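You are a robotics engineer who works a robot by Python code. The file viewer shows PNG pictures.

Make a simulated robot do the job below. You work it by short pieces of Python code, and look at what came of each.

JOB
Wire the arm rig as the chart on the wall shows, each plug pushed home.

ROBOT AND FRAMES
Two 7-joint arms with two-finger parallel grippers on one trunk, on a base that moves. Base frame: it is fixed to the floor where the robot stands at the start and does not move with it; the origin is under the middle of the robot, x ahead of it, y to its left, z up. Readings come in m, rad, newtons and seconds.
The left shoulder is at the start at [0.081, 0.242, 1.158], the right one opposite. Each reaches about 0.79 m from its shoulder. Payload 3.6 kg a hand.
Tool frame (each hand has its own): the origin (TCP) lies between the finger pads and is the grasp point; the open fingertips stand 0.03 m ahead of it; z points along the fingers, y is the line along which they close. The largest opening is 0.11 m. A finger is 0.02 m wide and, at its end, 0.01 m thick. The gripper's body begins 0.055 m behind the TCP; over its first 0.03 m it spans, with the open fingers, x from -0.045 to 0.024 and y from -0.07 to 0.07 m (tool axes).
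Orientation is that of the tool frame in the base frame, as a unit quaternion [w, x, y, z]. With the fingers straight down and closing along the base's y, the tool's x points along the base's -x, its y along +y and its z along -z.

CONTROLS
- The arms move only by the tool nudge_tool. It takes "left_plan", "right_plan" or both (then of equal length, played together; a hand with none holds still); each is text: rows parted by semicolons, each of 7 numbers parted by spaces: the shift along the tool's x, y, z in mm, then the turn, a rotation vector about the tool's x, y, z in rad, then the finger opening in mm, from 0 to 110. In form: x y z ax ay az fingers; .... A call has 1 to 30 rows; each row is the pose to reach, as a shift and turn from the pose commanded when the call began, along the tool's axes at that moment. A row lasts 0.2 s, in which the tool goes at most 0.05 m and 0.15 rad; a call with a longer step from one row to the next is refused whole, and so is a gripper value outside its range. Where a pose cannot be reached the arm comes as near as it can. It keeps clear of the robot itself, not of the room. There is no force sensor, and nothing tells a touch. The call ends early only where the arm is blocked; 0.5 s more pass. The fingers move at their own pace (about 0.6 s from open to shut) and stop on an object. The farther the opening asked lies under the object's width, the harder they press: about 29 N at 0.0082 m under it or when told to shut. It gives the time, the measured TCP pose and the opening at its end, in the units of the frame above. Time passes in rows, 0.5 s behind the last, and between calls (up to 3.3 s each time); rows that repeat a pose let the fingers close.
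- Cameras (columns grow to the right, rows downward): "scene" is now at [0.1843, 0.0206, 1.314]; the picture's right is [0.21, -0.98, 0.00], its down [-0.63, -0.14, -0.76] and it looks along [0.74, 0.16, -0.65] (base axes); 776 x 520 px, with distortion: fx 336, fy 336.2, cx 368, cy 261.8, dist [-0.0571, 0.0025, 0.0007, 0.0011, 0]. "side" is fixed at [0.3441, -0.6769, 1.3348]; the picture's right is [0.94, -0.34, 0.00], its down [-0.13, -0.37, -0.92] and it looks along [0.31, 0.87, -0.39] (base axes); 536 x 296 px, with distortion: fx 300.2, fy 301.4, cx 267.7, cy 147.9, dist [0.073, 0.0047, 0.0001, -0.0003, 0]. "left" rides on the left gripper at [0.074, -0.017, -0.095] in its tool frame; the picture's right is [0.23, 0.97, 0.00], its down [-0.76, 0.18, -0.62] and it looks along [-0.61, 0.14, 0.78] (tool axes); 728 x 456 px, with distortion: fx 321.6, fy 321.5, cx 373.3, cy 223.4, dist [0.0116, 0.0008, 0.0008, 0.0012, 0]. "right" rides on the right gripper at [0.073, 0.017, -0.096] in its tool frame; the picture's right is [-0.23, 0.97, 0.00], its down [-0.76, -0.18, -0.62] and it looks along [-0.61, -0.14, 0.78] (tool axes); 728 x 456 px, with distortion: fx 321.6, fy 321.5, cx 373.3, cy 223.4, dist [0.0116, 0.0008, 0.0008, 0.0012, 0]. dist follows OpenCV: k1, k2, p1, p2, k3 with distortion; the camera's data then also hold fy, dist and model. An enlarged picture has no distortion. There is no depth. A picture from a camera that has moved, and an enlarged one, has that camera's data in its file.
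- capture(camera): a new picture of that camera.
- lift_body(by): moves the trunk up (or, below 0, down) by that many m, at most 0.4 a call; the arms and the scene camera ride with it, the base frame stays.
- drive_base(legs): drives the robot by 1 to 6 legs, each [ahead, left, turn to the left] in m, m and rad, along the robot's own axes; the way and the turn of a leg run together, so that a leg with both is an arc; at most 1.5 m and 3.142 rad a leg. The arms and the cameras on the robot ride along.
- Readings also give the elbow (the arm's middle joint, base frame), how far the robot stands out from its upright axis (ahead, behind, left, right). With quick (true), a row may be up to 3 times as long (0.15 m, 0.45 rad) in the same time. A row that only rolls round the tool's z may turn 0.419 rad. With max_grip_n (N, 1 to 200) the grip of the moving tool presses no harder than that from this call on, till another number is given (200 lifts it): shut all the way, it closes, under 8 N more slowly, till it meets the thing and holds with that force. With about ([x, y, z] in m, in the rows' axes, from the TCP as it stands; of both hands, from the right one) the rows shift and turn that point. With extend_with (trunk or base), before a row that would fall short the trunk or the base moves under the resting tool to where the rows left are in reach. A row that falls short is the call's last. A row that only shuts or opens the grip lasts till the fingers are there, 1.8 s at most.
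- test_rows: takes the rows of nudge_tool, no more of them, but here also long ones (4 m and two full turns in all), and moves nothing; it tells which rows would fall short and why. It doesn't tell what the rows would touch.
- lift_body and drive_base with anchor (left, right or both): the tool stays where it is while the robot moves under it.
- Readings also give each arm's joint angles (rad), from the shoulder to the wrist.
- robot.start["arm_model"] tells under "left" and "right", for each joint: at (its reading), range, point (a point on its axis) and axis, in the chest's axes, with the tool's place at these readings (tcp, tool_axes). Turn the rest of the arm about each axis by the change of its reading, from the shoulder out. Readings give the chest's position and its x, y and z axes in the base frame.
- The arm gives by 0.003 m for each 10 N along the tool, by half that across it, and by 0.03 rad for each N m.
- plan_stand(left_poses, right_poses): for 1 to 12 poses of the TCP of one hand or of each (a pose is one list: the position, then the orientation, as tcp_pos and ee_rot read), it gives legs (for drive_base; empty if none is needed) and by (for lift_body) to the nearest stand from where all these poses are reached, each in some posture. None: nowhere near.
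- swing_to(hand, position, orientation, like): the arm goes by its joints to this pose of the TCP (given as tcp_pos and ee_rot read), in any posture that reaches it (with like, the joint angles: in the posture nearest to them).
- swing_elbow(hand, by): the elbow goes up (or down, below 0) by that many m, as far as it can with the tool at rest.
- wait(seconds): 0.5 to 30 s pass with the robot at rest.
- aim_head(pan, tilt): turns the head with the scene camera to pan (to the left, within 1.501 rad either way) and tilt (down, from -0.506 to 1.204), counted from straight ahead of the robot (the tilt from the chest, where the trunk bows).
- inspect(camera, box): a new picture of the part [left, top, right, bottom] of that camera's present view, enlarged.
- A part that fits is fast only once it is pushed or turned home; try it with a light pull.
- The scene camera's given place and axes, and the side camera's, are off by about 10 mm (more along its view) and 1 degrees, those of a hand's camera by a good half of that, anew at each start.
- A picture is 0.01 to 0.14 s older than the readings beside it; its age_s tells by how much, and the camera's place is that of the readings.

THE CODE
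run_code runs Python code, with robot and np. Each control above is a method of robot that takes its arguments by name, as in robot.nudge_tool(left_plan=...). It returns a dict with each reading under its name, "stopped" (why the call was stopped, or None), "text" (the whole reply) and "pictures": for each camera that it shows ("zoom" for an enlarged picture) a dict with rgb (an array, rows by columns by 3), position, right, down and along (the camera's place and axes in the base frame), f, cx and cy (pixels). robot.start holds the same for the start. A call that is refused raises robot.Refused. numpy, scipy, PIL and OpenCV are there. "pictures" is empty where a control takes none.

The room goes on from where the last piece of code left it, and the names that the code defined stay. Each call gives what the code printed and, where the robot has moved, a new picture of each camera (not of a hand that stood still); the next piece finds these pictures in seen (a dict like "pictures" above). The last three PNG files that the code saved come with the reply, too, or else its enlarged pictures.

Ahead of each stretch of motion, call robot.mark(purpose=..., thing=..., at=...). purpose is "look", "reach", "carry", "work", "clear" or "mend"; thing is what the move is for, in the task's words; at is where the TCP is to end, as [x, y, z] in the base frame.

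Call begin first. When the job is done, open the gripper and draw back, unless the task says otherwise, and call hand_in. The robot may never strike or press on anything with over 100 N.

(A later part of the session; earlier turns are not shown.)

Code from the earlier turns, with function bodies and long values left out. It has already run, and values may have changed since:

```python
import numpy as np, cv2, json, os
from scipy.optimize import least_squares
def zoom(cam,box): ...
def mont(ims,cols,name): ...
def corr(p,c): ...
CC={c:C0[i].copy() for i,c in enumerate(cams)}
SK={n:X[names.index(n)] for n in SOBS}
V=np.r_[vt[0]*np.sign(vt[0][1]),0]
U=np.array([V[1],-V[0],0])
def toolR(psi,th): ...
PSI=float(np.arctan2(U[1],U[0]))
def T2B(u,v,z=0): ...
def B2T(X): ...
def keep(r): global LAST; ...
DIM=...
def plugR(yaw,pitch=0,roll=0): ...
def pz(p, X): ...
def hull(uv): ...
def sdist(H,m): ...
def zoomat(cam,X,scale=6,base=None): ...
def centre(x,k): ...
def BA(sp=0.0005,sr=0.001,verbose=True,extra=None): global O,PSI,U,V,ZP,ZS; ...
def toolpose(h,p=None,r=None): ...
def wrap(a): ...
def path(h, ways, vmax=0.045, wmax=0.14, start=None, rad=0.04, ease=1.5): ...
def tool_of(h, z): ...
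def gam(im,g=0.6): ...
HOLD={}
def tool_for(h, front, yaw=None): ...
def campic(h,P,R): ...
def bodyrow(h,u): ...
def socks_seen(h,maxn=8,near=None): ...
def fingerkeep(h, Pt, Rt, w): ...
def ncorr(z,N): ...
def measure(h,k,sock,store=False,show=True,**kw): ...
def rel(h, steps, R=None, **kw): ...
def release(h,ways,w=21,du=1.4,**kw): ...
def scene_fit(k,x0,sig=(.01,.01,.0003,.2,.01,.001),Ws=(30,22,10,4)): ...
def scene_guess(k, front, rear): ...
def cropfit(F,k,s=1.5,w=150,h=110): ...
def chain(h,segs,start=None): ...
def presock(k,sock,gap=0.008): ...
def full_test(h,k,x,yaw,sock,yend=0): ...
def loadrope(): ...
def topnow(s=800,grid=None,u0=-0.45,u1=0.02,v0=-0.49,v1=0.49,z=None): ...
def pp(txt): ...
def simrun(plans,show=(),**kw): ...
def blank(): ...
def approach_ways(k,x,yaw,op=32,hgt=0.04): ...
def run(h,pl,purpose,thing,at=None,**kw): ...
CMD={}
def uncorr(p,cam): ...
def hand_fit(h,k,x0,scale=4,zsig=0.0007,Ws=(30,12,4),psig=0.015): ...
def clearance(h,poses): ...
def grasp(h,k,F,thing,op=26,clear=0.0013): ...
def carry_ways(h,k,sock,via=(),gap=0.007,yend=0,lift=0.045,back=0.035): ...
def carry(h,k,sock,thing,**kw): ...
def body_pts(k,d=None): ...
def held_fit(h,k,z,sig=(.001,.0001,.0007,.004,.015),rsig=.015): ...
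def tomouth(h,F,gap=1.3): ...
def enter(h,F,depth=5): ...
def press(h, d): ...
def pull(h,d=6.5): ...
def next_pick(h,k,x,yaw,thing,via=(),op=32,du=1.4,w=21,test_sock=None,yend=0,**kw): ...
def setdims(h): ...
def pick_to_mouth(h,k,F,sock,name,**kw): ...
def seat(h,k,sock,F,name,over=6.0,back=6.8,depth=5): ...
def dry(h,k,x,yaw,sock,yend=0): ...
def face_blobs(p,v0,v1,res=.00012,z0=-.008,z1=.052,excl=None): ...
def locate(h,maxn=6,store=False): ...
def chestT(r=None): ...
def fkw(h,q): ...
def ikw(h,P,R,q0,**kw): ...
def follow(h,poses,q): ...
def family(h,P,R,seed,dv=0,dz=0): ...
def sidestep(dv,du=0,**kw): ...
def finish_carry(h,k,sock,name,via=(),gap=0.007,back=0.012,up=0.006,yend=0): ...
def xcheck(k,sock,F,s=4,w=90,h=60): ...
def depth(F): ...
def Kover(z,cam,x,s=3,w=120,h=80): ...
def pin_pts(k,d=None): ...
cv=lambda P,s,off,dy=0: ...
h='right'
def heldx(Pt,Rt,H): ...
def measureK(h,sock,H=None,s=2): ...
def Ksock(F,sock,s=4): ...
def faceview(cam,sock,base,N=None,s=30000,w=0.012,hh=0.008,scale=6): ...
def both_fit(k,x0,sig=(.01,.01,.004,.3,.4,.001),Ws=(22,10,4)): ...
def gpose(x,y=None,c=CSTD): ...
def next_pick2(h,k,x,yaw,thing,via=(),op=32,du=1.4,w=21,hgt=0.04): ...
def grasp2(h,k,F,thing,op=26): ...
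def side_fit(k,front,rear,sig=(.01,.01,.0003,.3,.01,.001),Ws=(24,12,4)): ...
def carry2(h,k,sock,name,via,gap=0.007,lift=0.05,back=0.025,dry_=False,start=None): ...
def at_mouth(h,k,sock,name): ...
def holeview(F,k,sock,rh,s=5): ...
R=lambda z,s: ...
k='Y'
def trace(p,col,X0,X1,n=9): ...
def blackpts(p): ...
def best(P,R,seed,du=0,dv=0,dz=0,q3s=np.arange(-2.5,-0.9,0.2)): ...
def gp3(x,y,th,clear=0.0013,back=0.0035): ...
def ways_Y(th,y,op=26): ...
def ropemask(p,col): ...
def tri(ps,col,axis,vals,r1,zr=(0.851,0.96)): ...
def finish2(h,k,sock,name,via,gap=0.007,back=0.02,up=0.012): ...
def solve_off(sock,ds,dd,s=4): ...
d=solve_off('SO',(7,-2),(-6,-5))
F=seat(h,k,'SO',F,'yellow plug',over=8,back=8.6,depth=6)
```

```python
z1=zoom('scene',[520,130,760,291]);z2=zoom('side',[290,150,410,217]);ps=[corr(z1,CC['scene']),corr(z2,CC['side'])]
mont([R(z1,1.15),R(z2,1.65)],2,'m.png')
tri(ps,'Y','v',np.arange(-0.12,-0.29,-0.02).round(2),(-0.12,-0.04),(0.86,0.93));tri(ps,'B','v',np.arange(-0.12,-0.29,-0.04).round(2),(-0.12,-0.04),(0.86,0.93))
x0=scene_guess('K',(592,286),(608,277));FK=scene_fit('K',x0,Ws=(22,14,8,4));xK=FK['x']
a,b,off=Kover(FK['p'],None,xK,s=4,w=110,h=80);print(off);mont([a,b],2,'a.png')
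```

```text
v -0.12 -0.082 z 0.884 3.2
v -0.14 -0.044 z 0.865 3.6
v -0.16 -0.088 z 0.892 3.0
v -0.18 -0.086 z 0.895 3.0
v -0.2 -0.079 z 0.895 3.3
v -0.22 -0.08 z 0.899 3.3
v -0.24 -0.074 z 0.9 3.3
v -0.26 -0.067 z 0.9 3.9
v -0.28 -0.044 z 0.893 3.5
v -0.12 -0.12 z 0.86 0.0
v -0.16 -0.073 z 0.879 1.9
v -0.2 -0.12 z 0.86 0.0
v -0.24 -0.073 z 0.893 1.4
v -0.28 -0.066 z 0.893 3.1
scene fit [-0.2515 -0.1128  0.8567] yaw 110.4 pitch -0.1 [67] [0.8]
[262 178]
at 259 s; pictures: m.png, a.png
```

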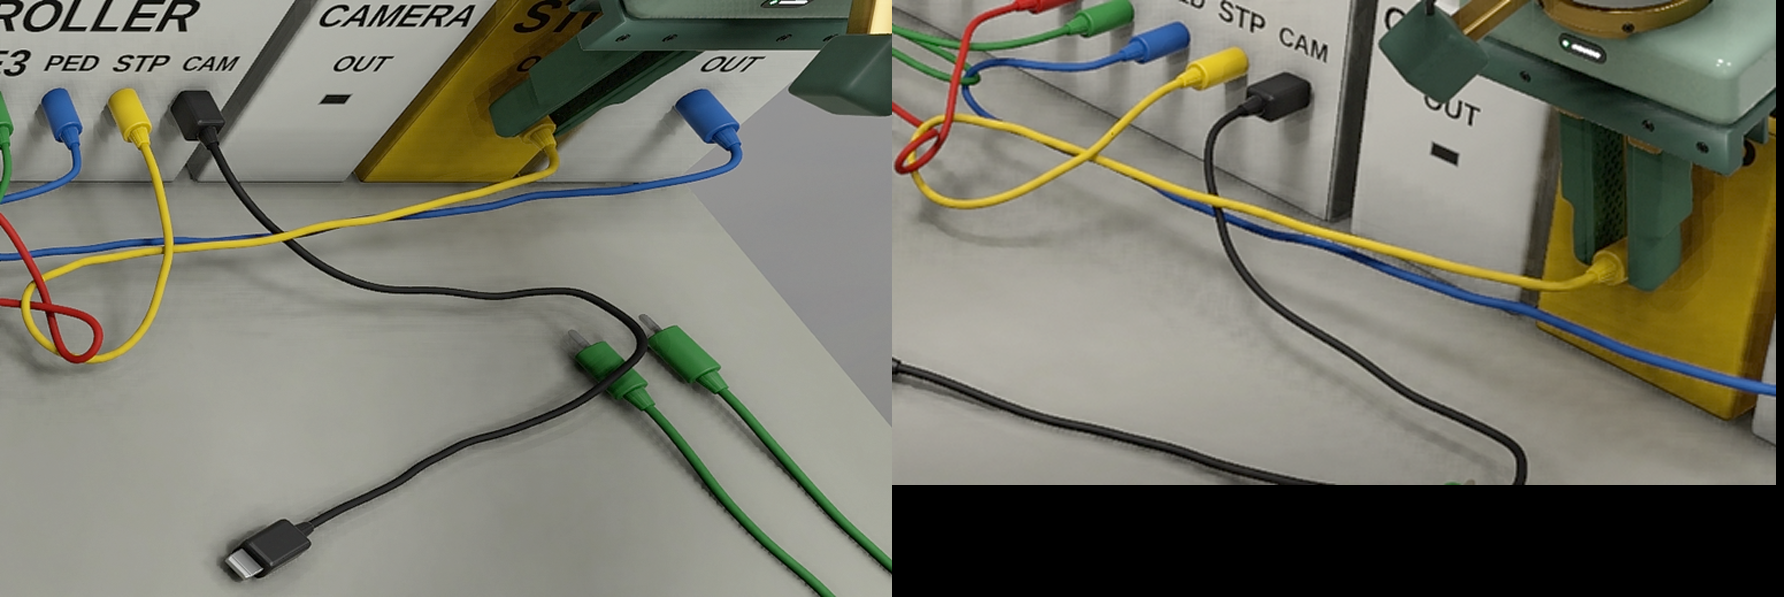

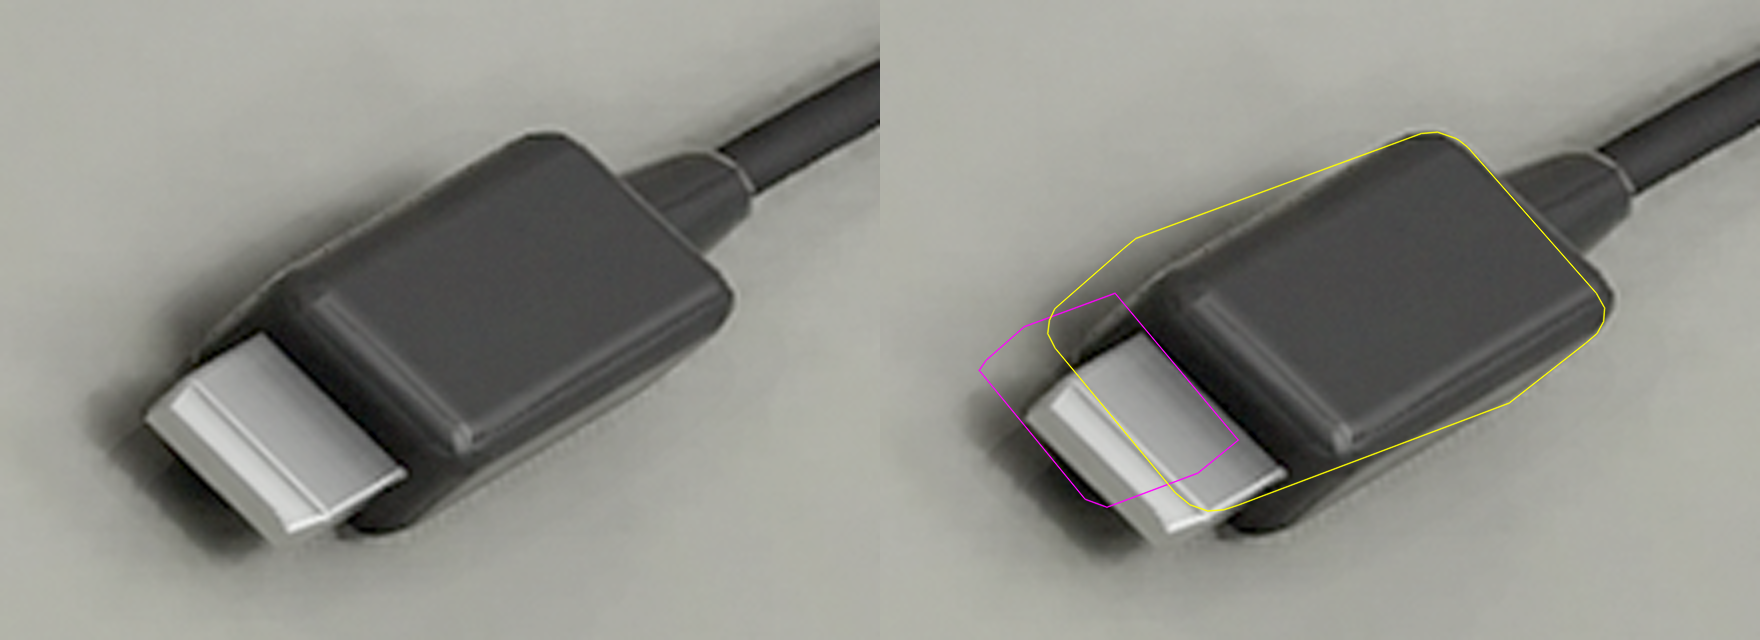

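```python
def Kmanual(p,x0,body,pin,off,s,sig=(.01,.01,.0002,.5,.005,.005)):
    B=(np.array(body,float)+.5)/s-.5+off;Pn=(np.array(pin,float).reshape(-1,2)+.5)/s-.5+off;sg=np.array(sig)
    def f(q):
        y=x0+q*sg;Rm=plugR(*y[3:]);r=[sdist(hull(pz(p,y[:3]+body_pts('K')@Rm.T)),B)]
        if len(Pn): r.append(0.5*sdist(hull(pz(p,y[:3]+pin_pts('K')@Rm.T)),Pn))
        return np.r_[np.concatenate(r)/0.5,q]
    s_=least_squares(f,np.zeros(6),jac=lambda q:(lambda f0:np.array([(f(q+e*1e-3)-f0)/1e-3 for e in np.eye(6)]).T)(f(q)));y=x0+s_.x*sg
    print(B2T(y[:3]),'yaw %.1f'%np.degrees(wrap(y[3]-PSI)),'res px',(s_.fun[:-6]*.5).round(1));return y
x0=xK.copy();x0[2]=ZP;x0[4:]=0
xK=Kmanual(FK['p'],x0,[(350,235),(430,187),(515,138),(548,131),(575,143),(600,165),(715,265),(733,295),(724,330),(620,402),(520,460),(410,525),(375,534),(290,268),(240,312)],[(145,415),(180,378),(210,482),(275,548)],off,4)
a,b,_=Kover(FK['p'],None,xK,s=4,w=110,h=80);mont([a,b],2,'a.png')
z2=zoom('side',[300,180,410,241]);ps=[corr(z1,CC['scene']),corr(z2,CC['side'])]
tri(ps,'K','u',np.arange(-0.11,-0.24,-0.015).round(3),(-0.38,-0.17),(0.851,0.90))
FG0=side_fit('G',(367,219),(362,227));FG1=side_fit('G',(384,226),(378,234))
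mont([R(z2,1.6),cropfit(FG0,'G',2),cropfit(FG1,'G',2)],2,'m.png')
```

```text
[-0.254  -0.1146  0.8566] yaw 118.3 res px [-0.4  0.   0.1 -0.3 -0.6 -0.5  0.9 -0.3  0.8 -0.4 -0.6 -0.6 -0.4 -0.1 -0.8  0.3  0.5 -0.4  0.2]
u -0.11 -0.346 z 0.866 3.4
u -0.125 -0.352 z 0.866 3.3
u -0.14 -0.325 z 0.855 4.0
u -0.155 -0.323 z 0.861 4.0
u -0.17 -0.299 z 0.858 3.7
u -0.185 -0.25 z 0.852 3.5
u -0.2 -0.219 z 0.851 3.2
u -0.215 -0.191 z 0.851 3.2
u -0.23 -0.295 z 0.894 3.2
side fit [-0.1303 -0.3347  0.8566] yaw 14.4 pitch -0.0 [80] [0.14]
side fit [-0.1195 -0.3773  0.8566] yaw 14.4 pitch 0.1 [86] [0.16]
at 259 s; pictures: a.png, m.png
```

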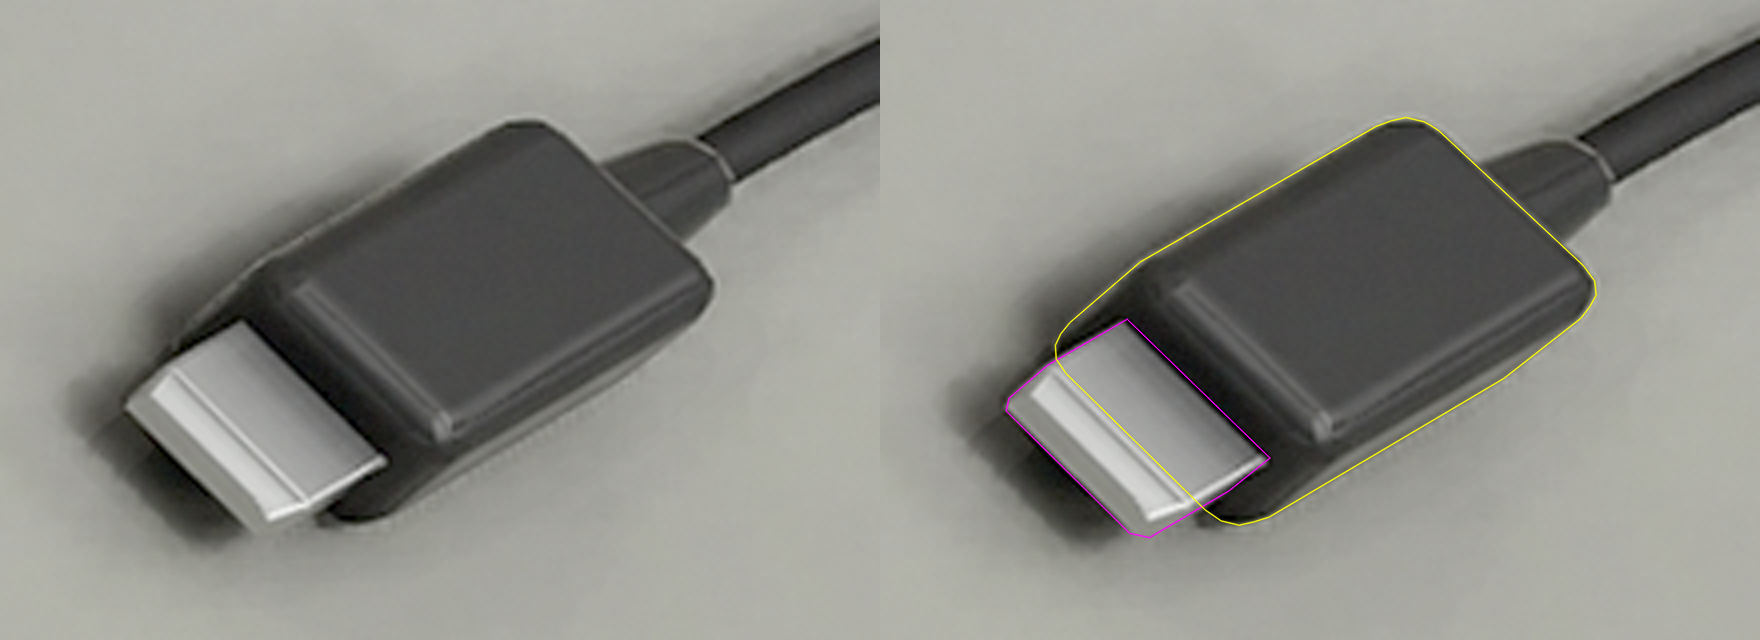

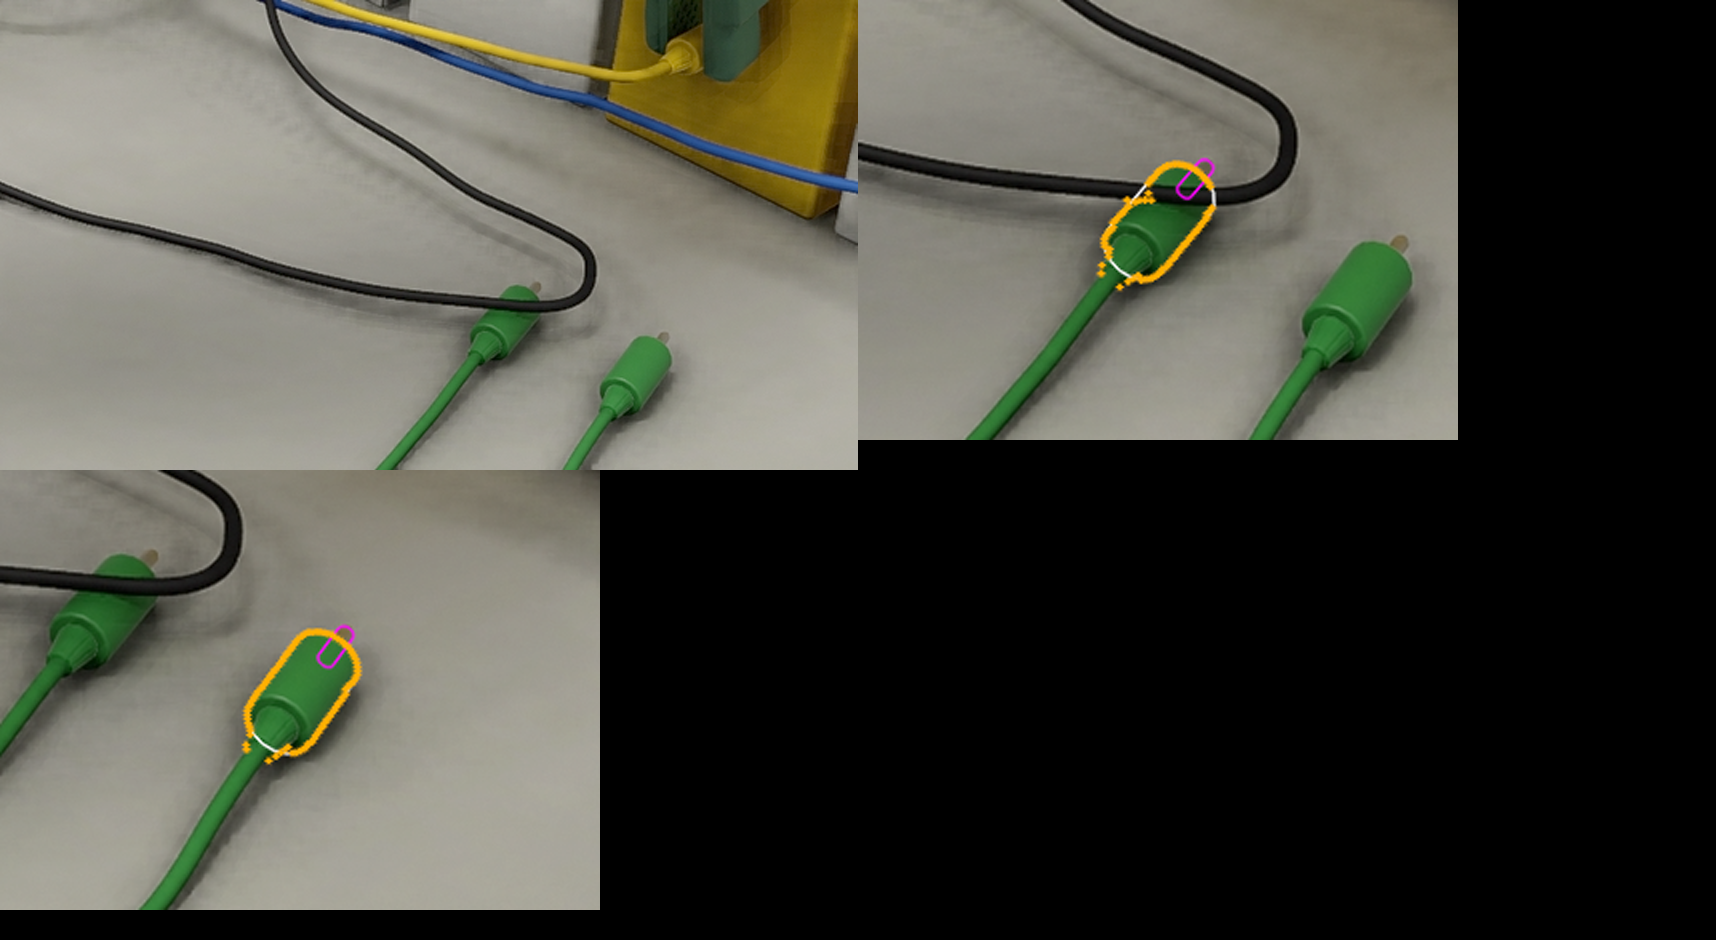

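```python
k='K';x=xK.copy();yaw=wrap(x[3]-PSI)
r=next_pick2(h,k,x,yaw,'black plug for CAMERA OUT',via=[(-0.16,-0.24,0.995)],du=1.2,w=21,op=32)
base=robot.capture(camera=h)['pictures'][h];z=zoomat(h,centre(x,k),4,base);p=corr(z,CC[h]);stK=tool_of(h,z)
a,b,off=Kover(p,None,x,s=2,w=170,h=190);print(off,'cam-cmd',((stK[0]-CMD[h][0])*1000).round(1));mont([a,b],2,'a.png');pK=p
xs=np.r_[SK['SO'],PSI,0,0];xcheck('Y','SO',dict(x=xs))
```

```text
clearance 0.041
t 263.9 right T [-0.245  -0.1353  0.9213] err mm [-2.5 -0.1 -1.1] rot [-1. -2.  2.] grip 0.0321 q [ 1.62  1.31 -1.64  1.84  2.38 -1.67 -1.09] elbow [-0.47 -0.32  1.15]
[196  36] cam-cmd [-0.1  0.4 -0.9]
at 264 s; pictures: scene, right, side, a.png, m.png
```

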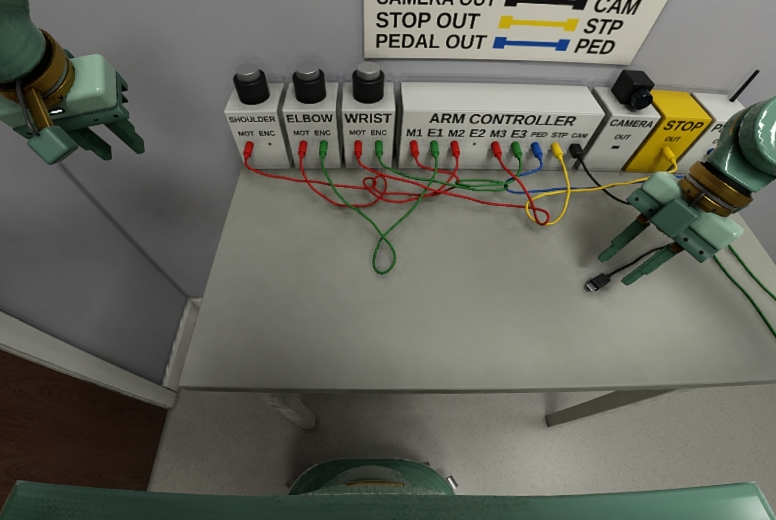

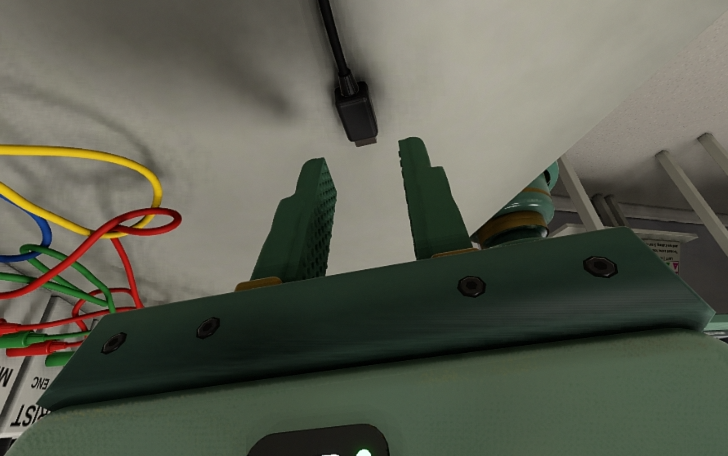

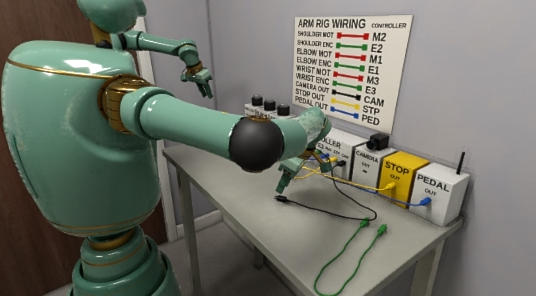

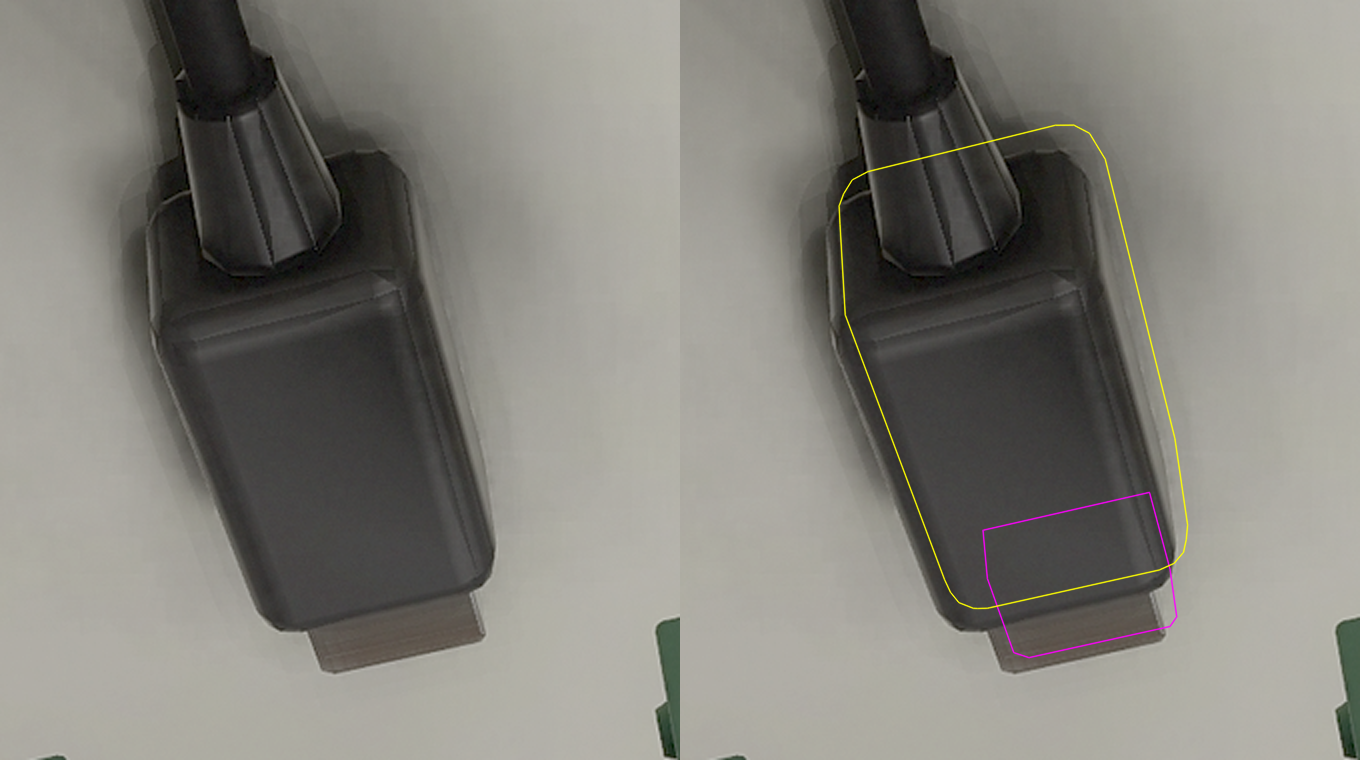

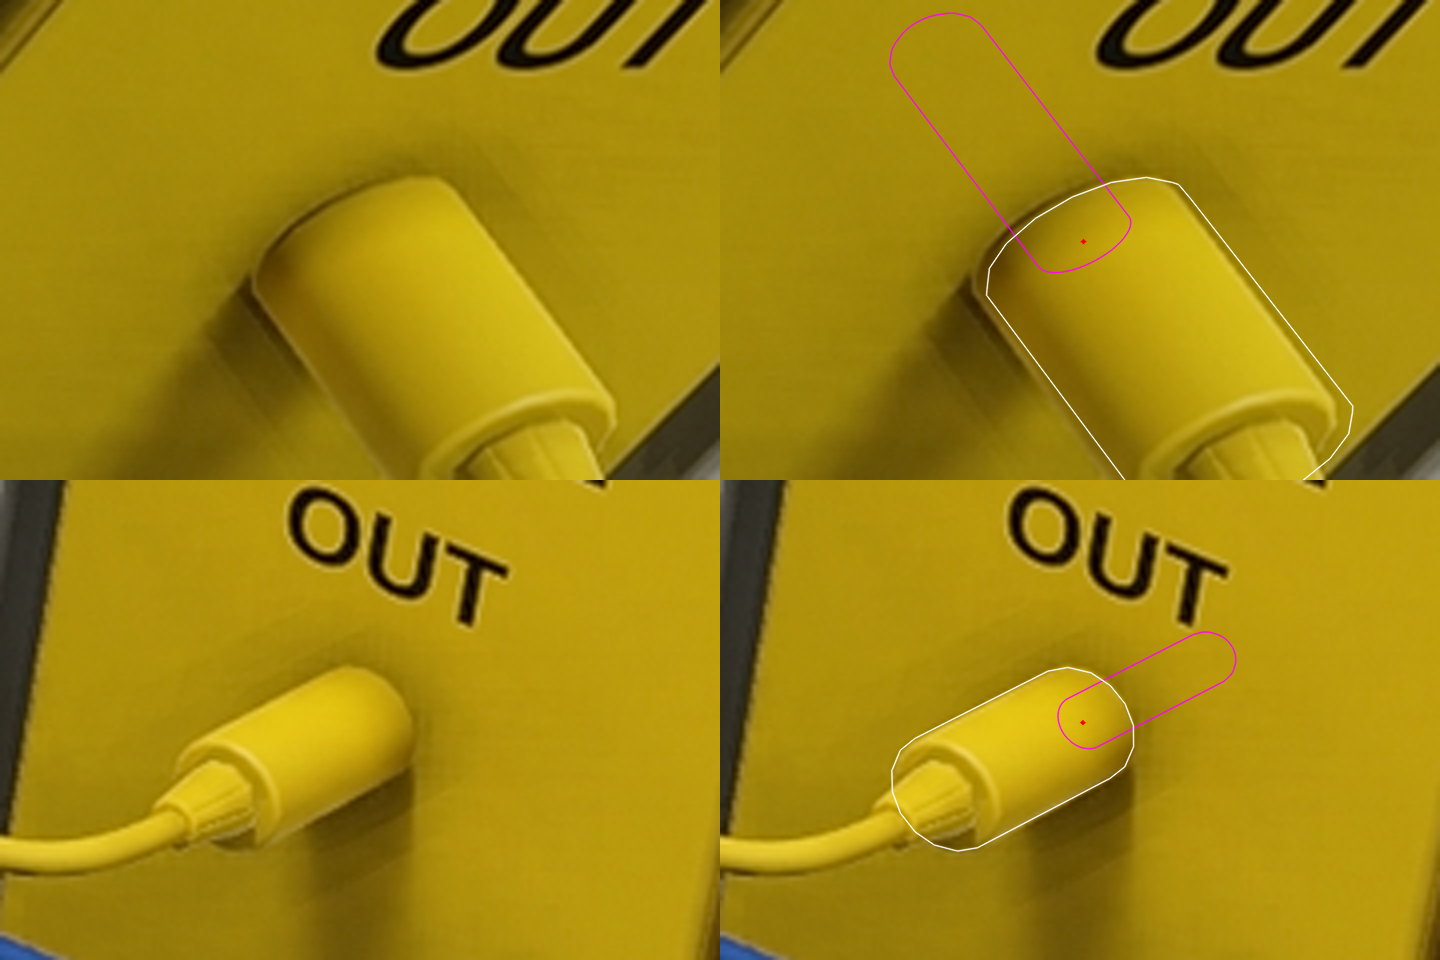

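```python
X=Kmanual(pK,x.copy(),[(150,225),(163,202),(185,191),(345,152),(378,150),(402,172),(412,200),(150,325),(200,470),(252,603),(275,629),(300,631),(390,610),(478,588),(494,560),(485,470),(450,340)],[(320,664),(335,673),(410,657),(484,636)],off,2,sig=(.004,.004,.0007,.05,.005,.005))
a,b,_=Kover(pK,None,X,s=2,w=170,h=190);mont([a,b],2,'a.png')
F=dict(x=X,st=stK);print((stK[1].T@(X[:3]-stK[0])*1000).round(2))
grasp2(h,k,F,'black plug for CAMERA OUT');print(HOLD[h][0]*1000)
base=robot.capture(camera=h)['pictures'][h];Pt,Rt=tool_of(h,base);z=zoomat(h,Pt+Rt@(HOLD[h][0]-0.006*HOLD[h][1][:,0]),4.5,base);p=corr(z,CC[h]);xe=heldx(*tool_of(h,z),HOLD[h])
a,b,off=Kover(p,None,xe,s=2,w=200,h=200);mont([a,b],2,'m.png')
```

```text
[-0.2534 -0.1136  0.8578] yaw 118.6 res px [-1.7  0.   1.4  0.9 -0.1 -0.3 -1.  -0.5  0.3  0.4  0.5  0.8  0.4  0.6  0.1  0.5 -0.4 -0.2 -1.1 -1.3 -0.3]
[ 1.4  -0.81 68.19]
t 265.5 right T [-0.244  -0.1364  0.8833] err mm [-1.6 -2.2 -0.3] rot [-3.  2.  0.] grip 0.0162 q [ 1.53  1.28 -1.66  1.8   2.31 -1.57 -1.17] elbow [-0.46 -0.32  1.14]
[-12.57  -0.    32.99]
at 266 s; pictures: scene, right, side, a.png, m.png
```

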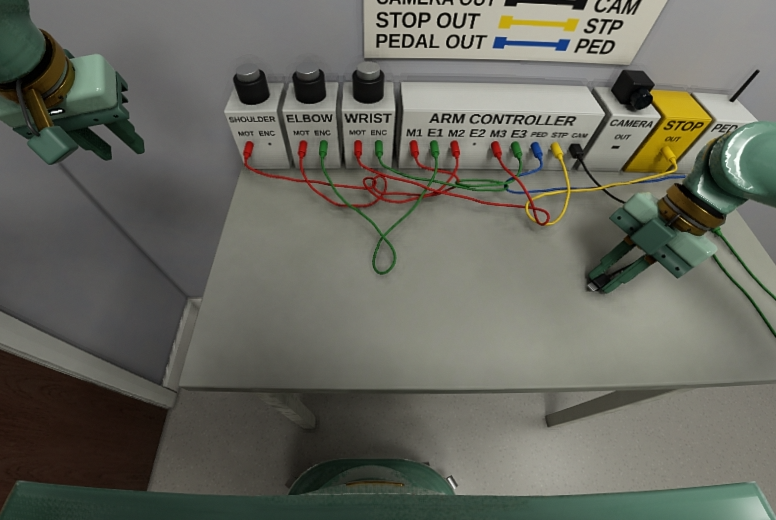

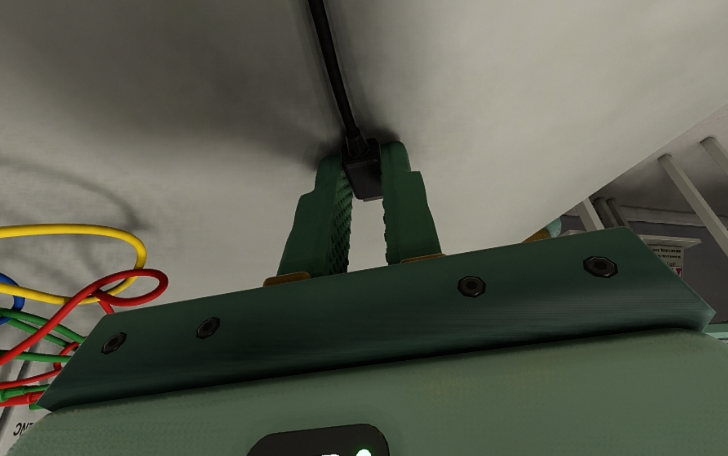

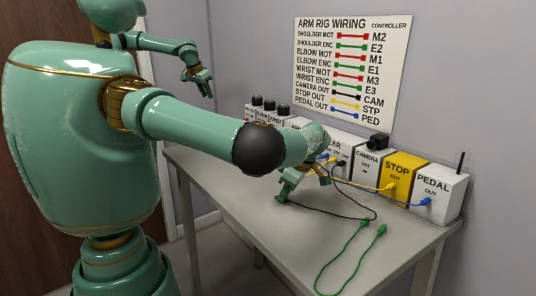

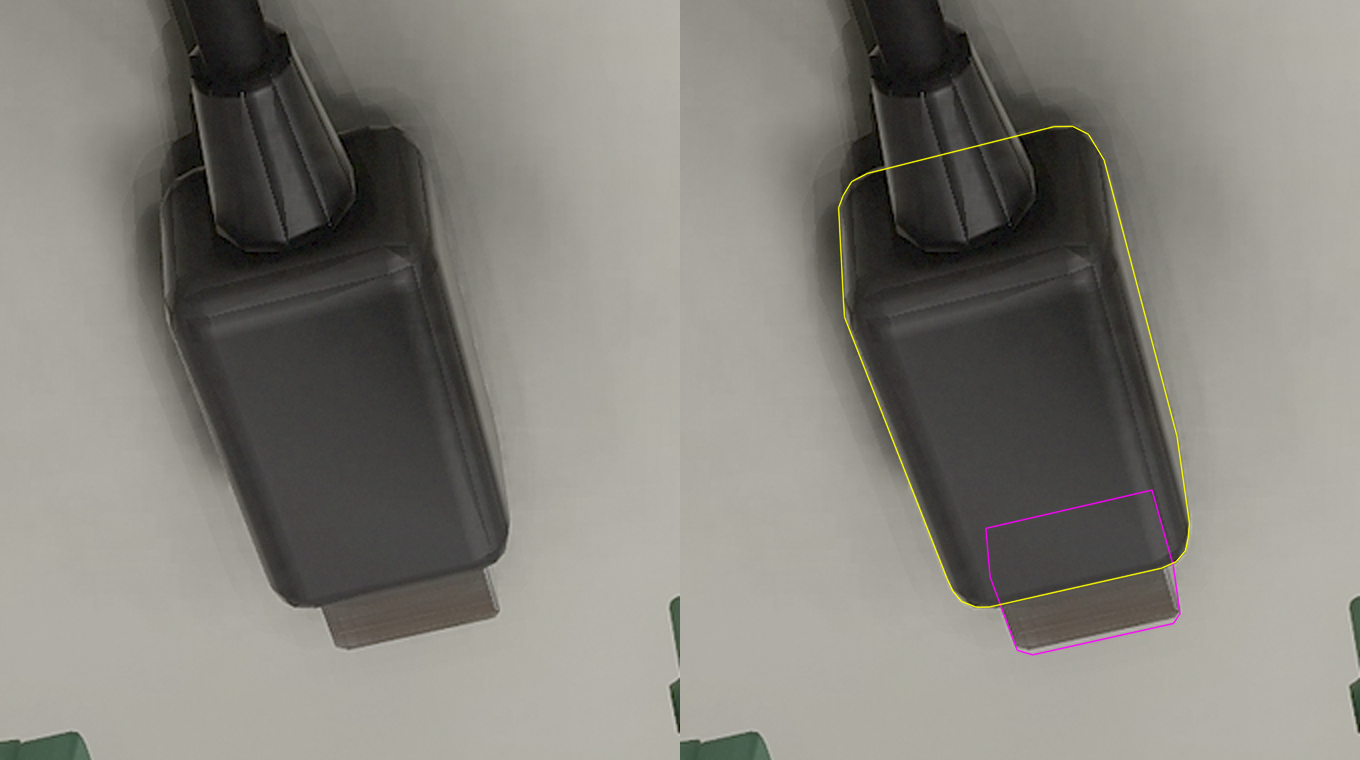

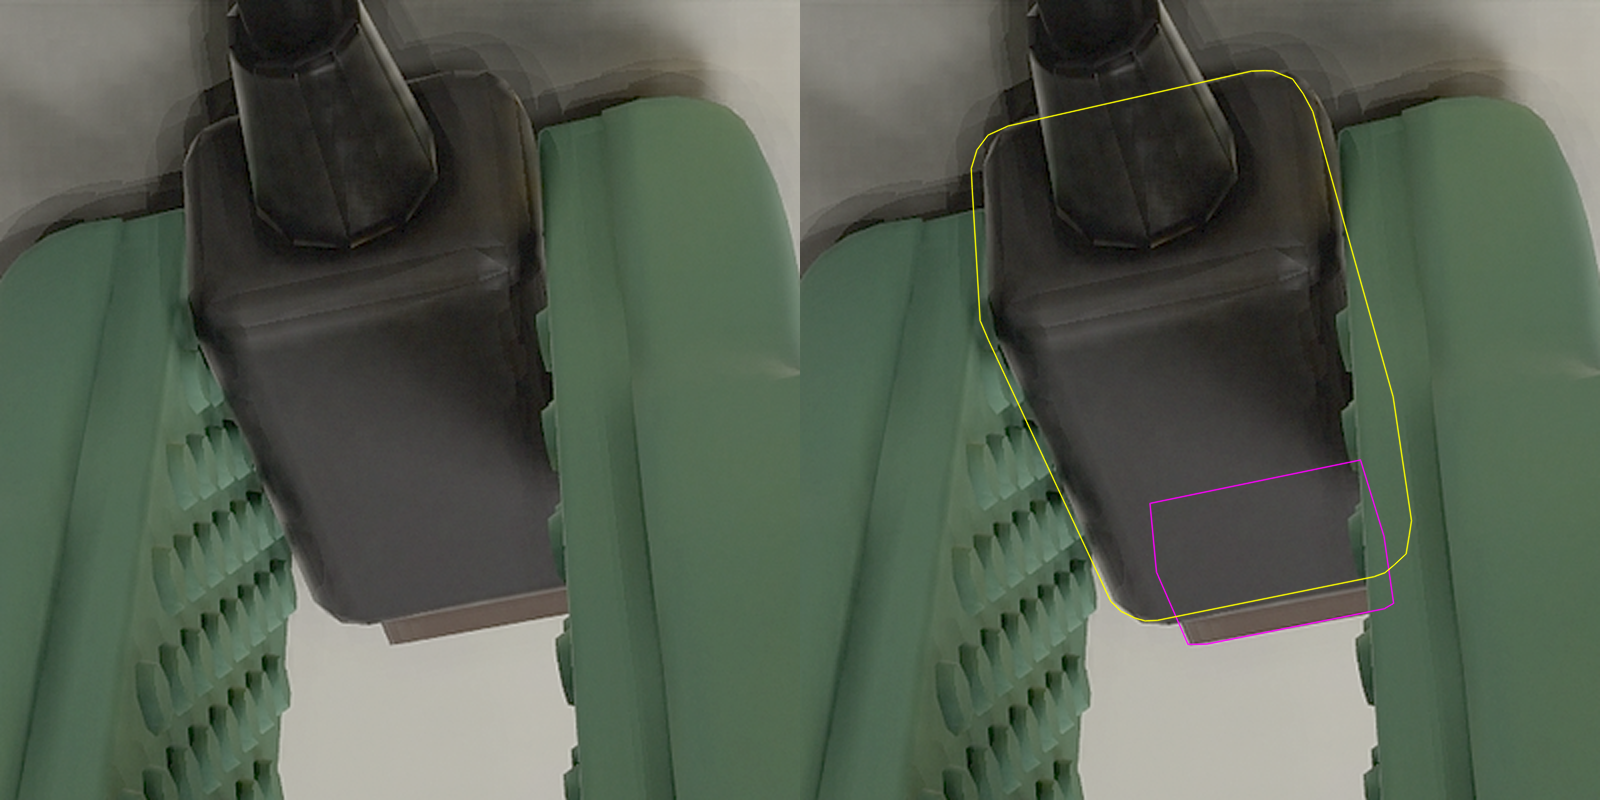

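```python
via=[(-0.28,-0.03,0.935,105),(-0.262,0.035,0.955,70),(-0.21,-0.02,0.97,20),(-0.175,-0.14,0.975,-8),(-0.115,-0.215,0.97,0)]
r=carry2(h,k,'CO','black plug',via,lift=0.03)
if r and not r['stopped']:
    F=measureK(h,'CO');Ksock(F,'CO')
```

```text
clearance 0.027
t 271.2 right T [-0.0411 -0.2244  0.9352] err mm [-0.3 -1.8 -0.7] rot [ 3. -4. -2.] grip 0.0161 q [ 1.68  1.04 -1.67  1.34  1.79 -1.24  0.69] elbow [-0.39 -0.28  1.15]
0 sockets 12 letters rms 0.33 N [-1.4 -0.8  1.1 -0.8 -0.3 -0.3] | pitch 0.30 yaw 0.07 roll 0.13 tip mm [-6.93 -1.1  -0.07] face mm [-16.22  -1.11  -0.12]
at 271 s; pictures: scene, right, side, a.png, m.png
```

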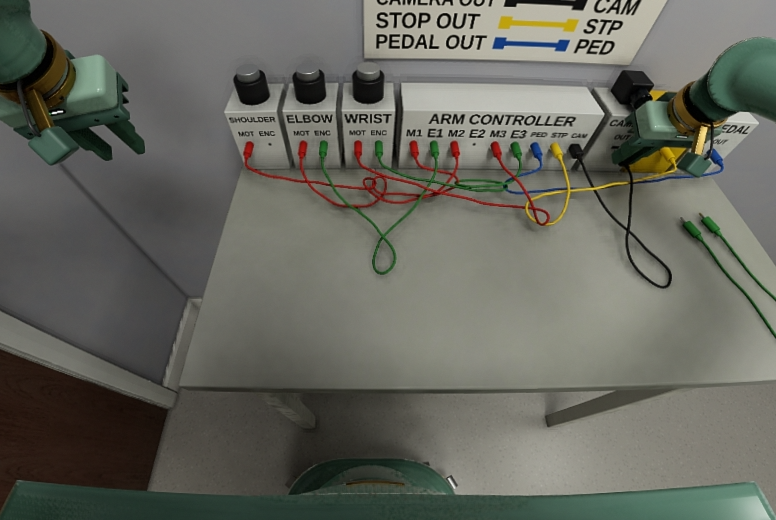

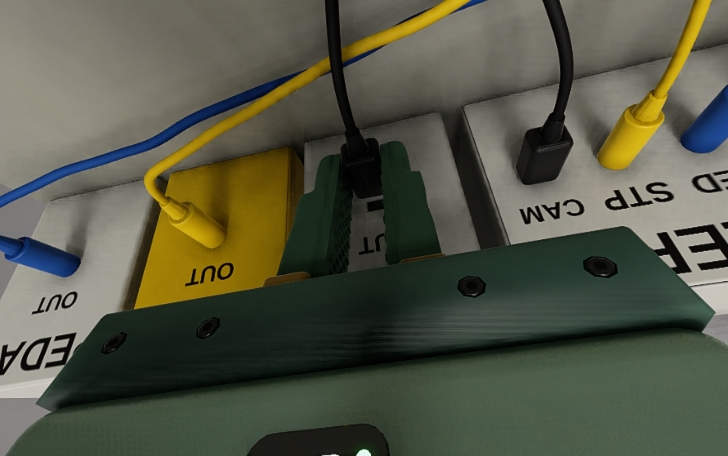

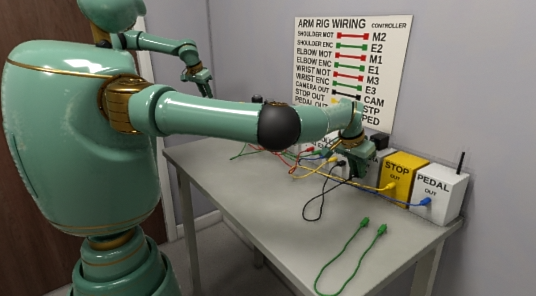

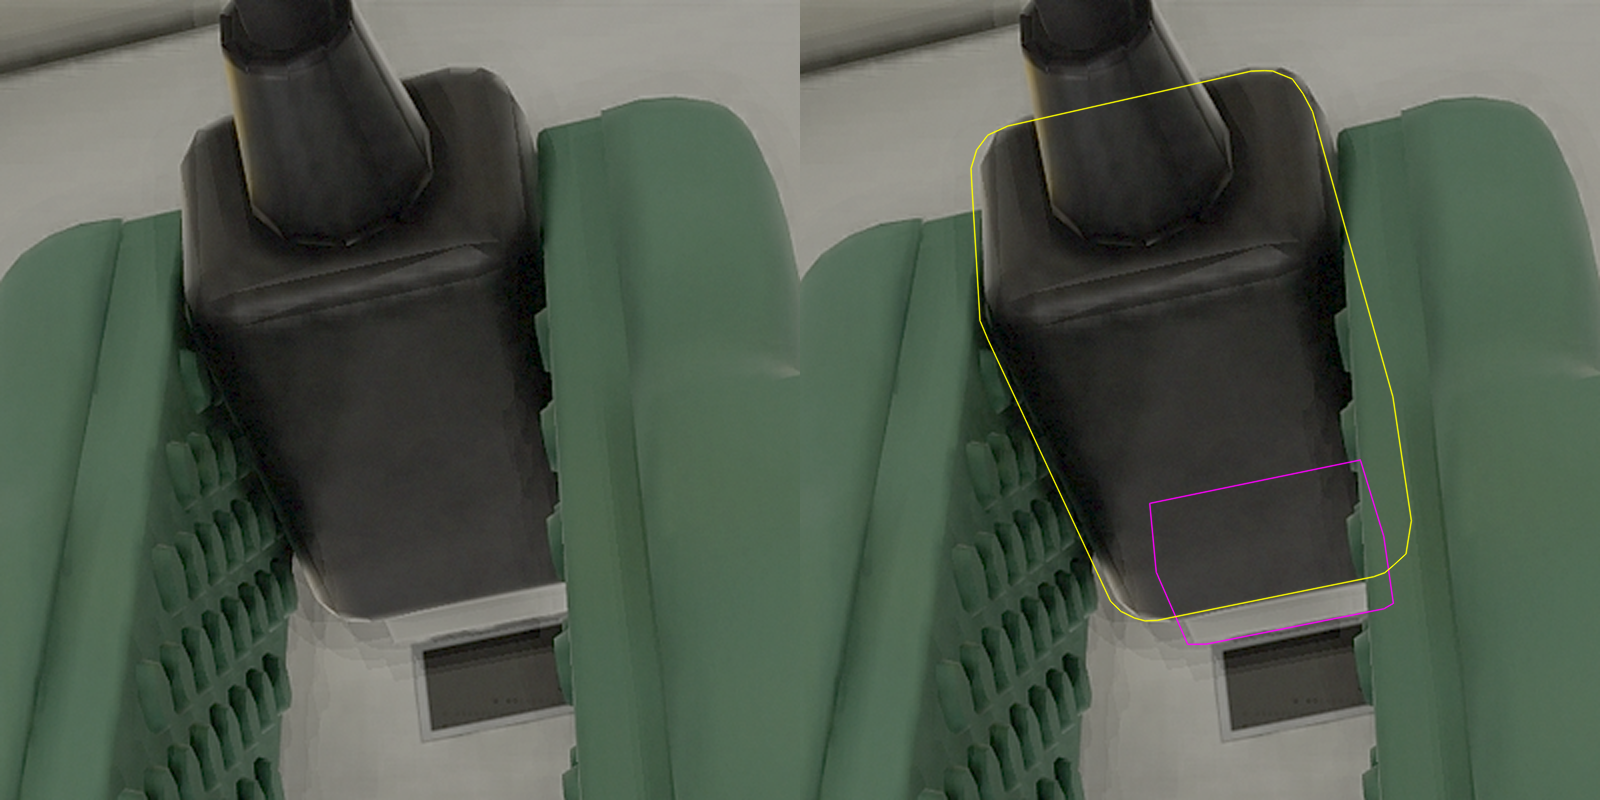

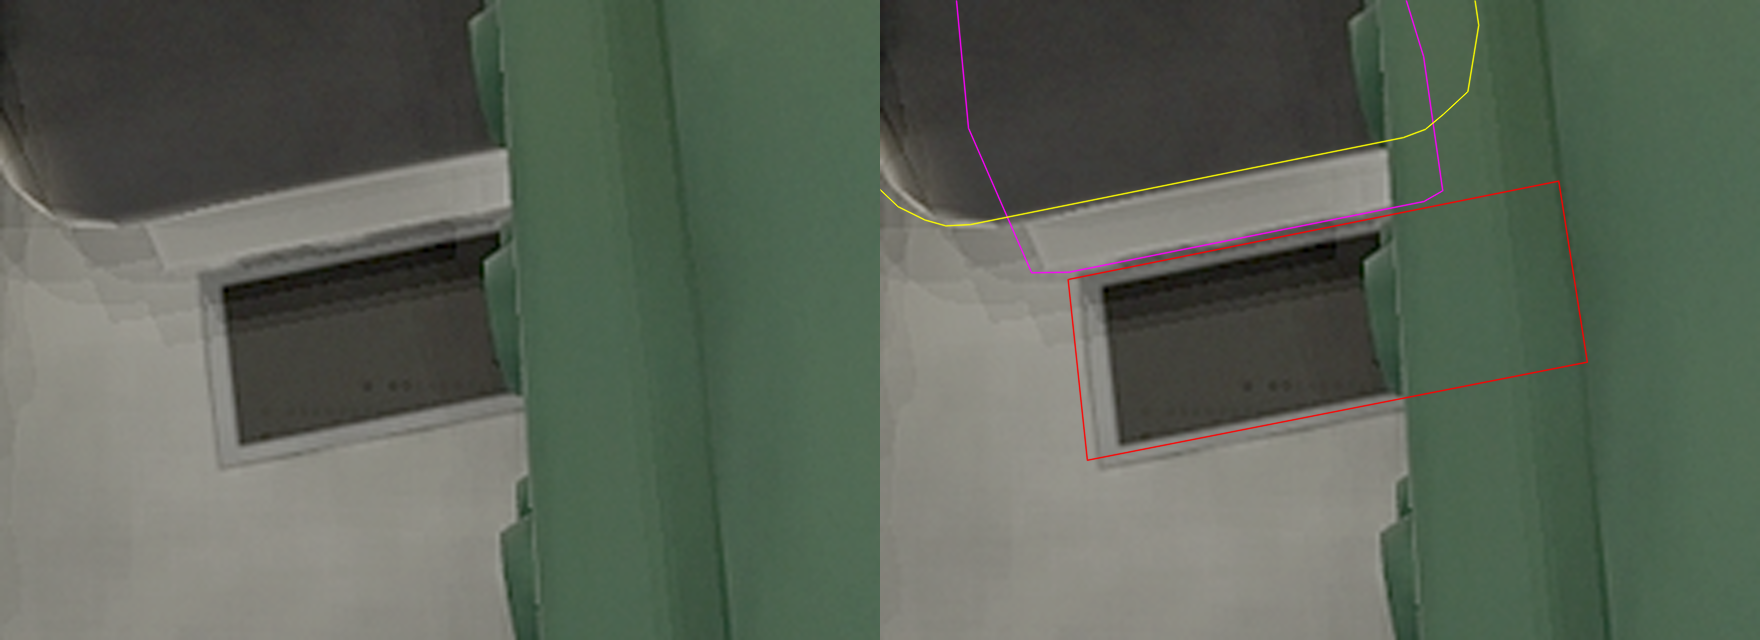

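```python
BK=np.array([-0.6,0.25,0.5])/1000
robot.mark(purpose='work',thing='black plug into CAMERA OUT',at=(toolpose(h)[0]+U*(DIM[k]['Lp']-F['e'][0])).tolist())
F['e']+=BK;tomouth(h,F);F=measureK(h,'CO');F['e']+=BK
if max(abs(F['e'][1]),abs(F['e'][2]))<0.0012 and -0.003<F['e'][0]<0:
    enter(h,F,5);F=measureK(h,'CO')
```

```text
t 272.0 stopped None moved mm [ 7.1  1.7 -0.5] grip 0.0161
0 sockets 10 letters rms 0.29 N [-0.1 -0.6  1.  -0.6 -0.3  0.1] | pitch 0.06 yaw -0.05 roll 0.14 tip mm [-0.33  0.37 -0.25] face mm [-9.63  0.38 -0.26]
t 273.0 stopped None moved mm [ 4.1 -0.7  0.8] grip 0.0161
0 sockets 10 letters rms 0.34 N [-0.3  0.1 -0.4 -1.2 -0.3  0.7] | pitch -0.02 yaw 0.04 roll 0.09 tip mm [ 3.2  -0.33 -0.14] face mm [-6.09 -0.34 -0.14]
at 273 s; pictures: scene, right, side, a.png
```

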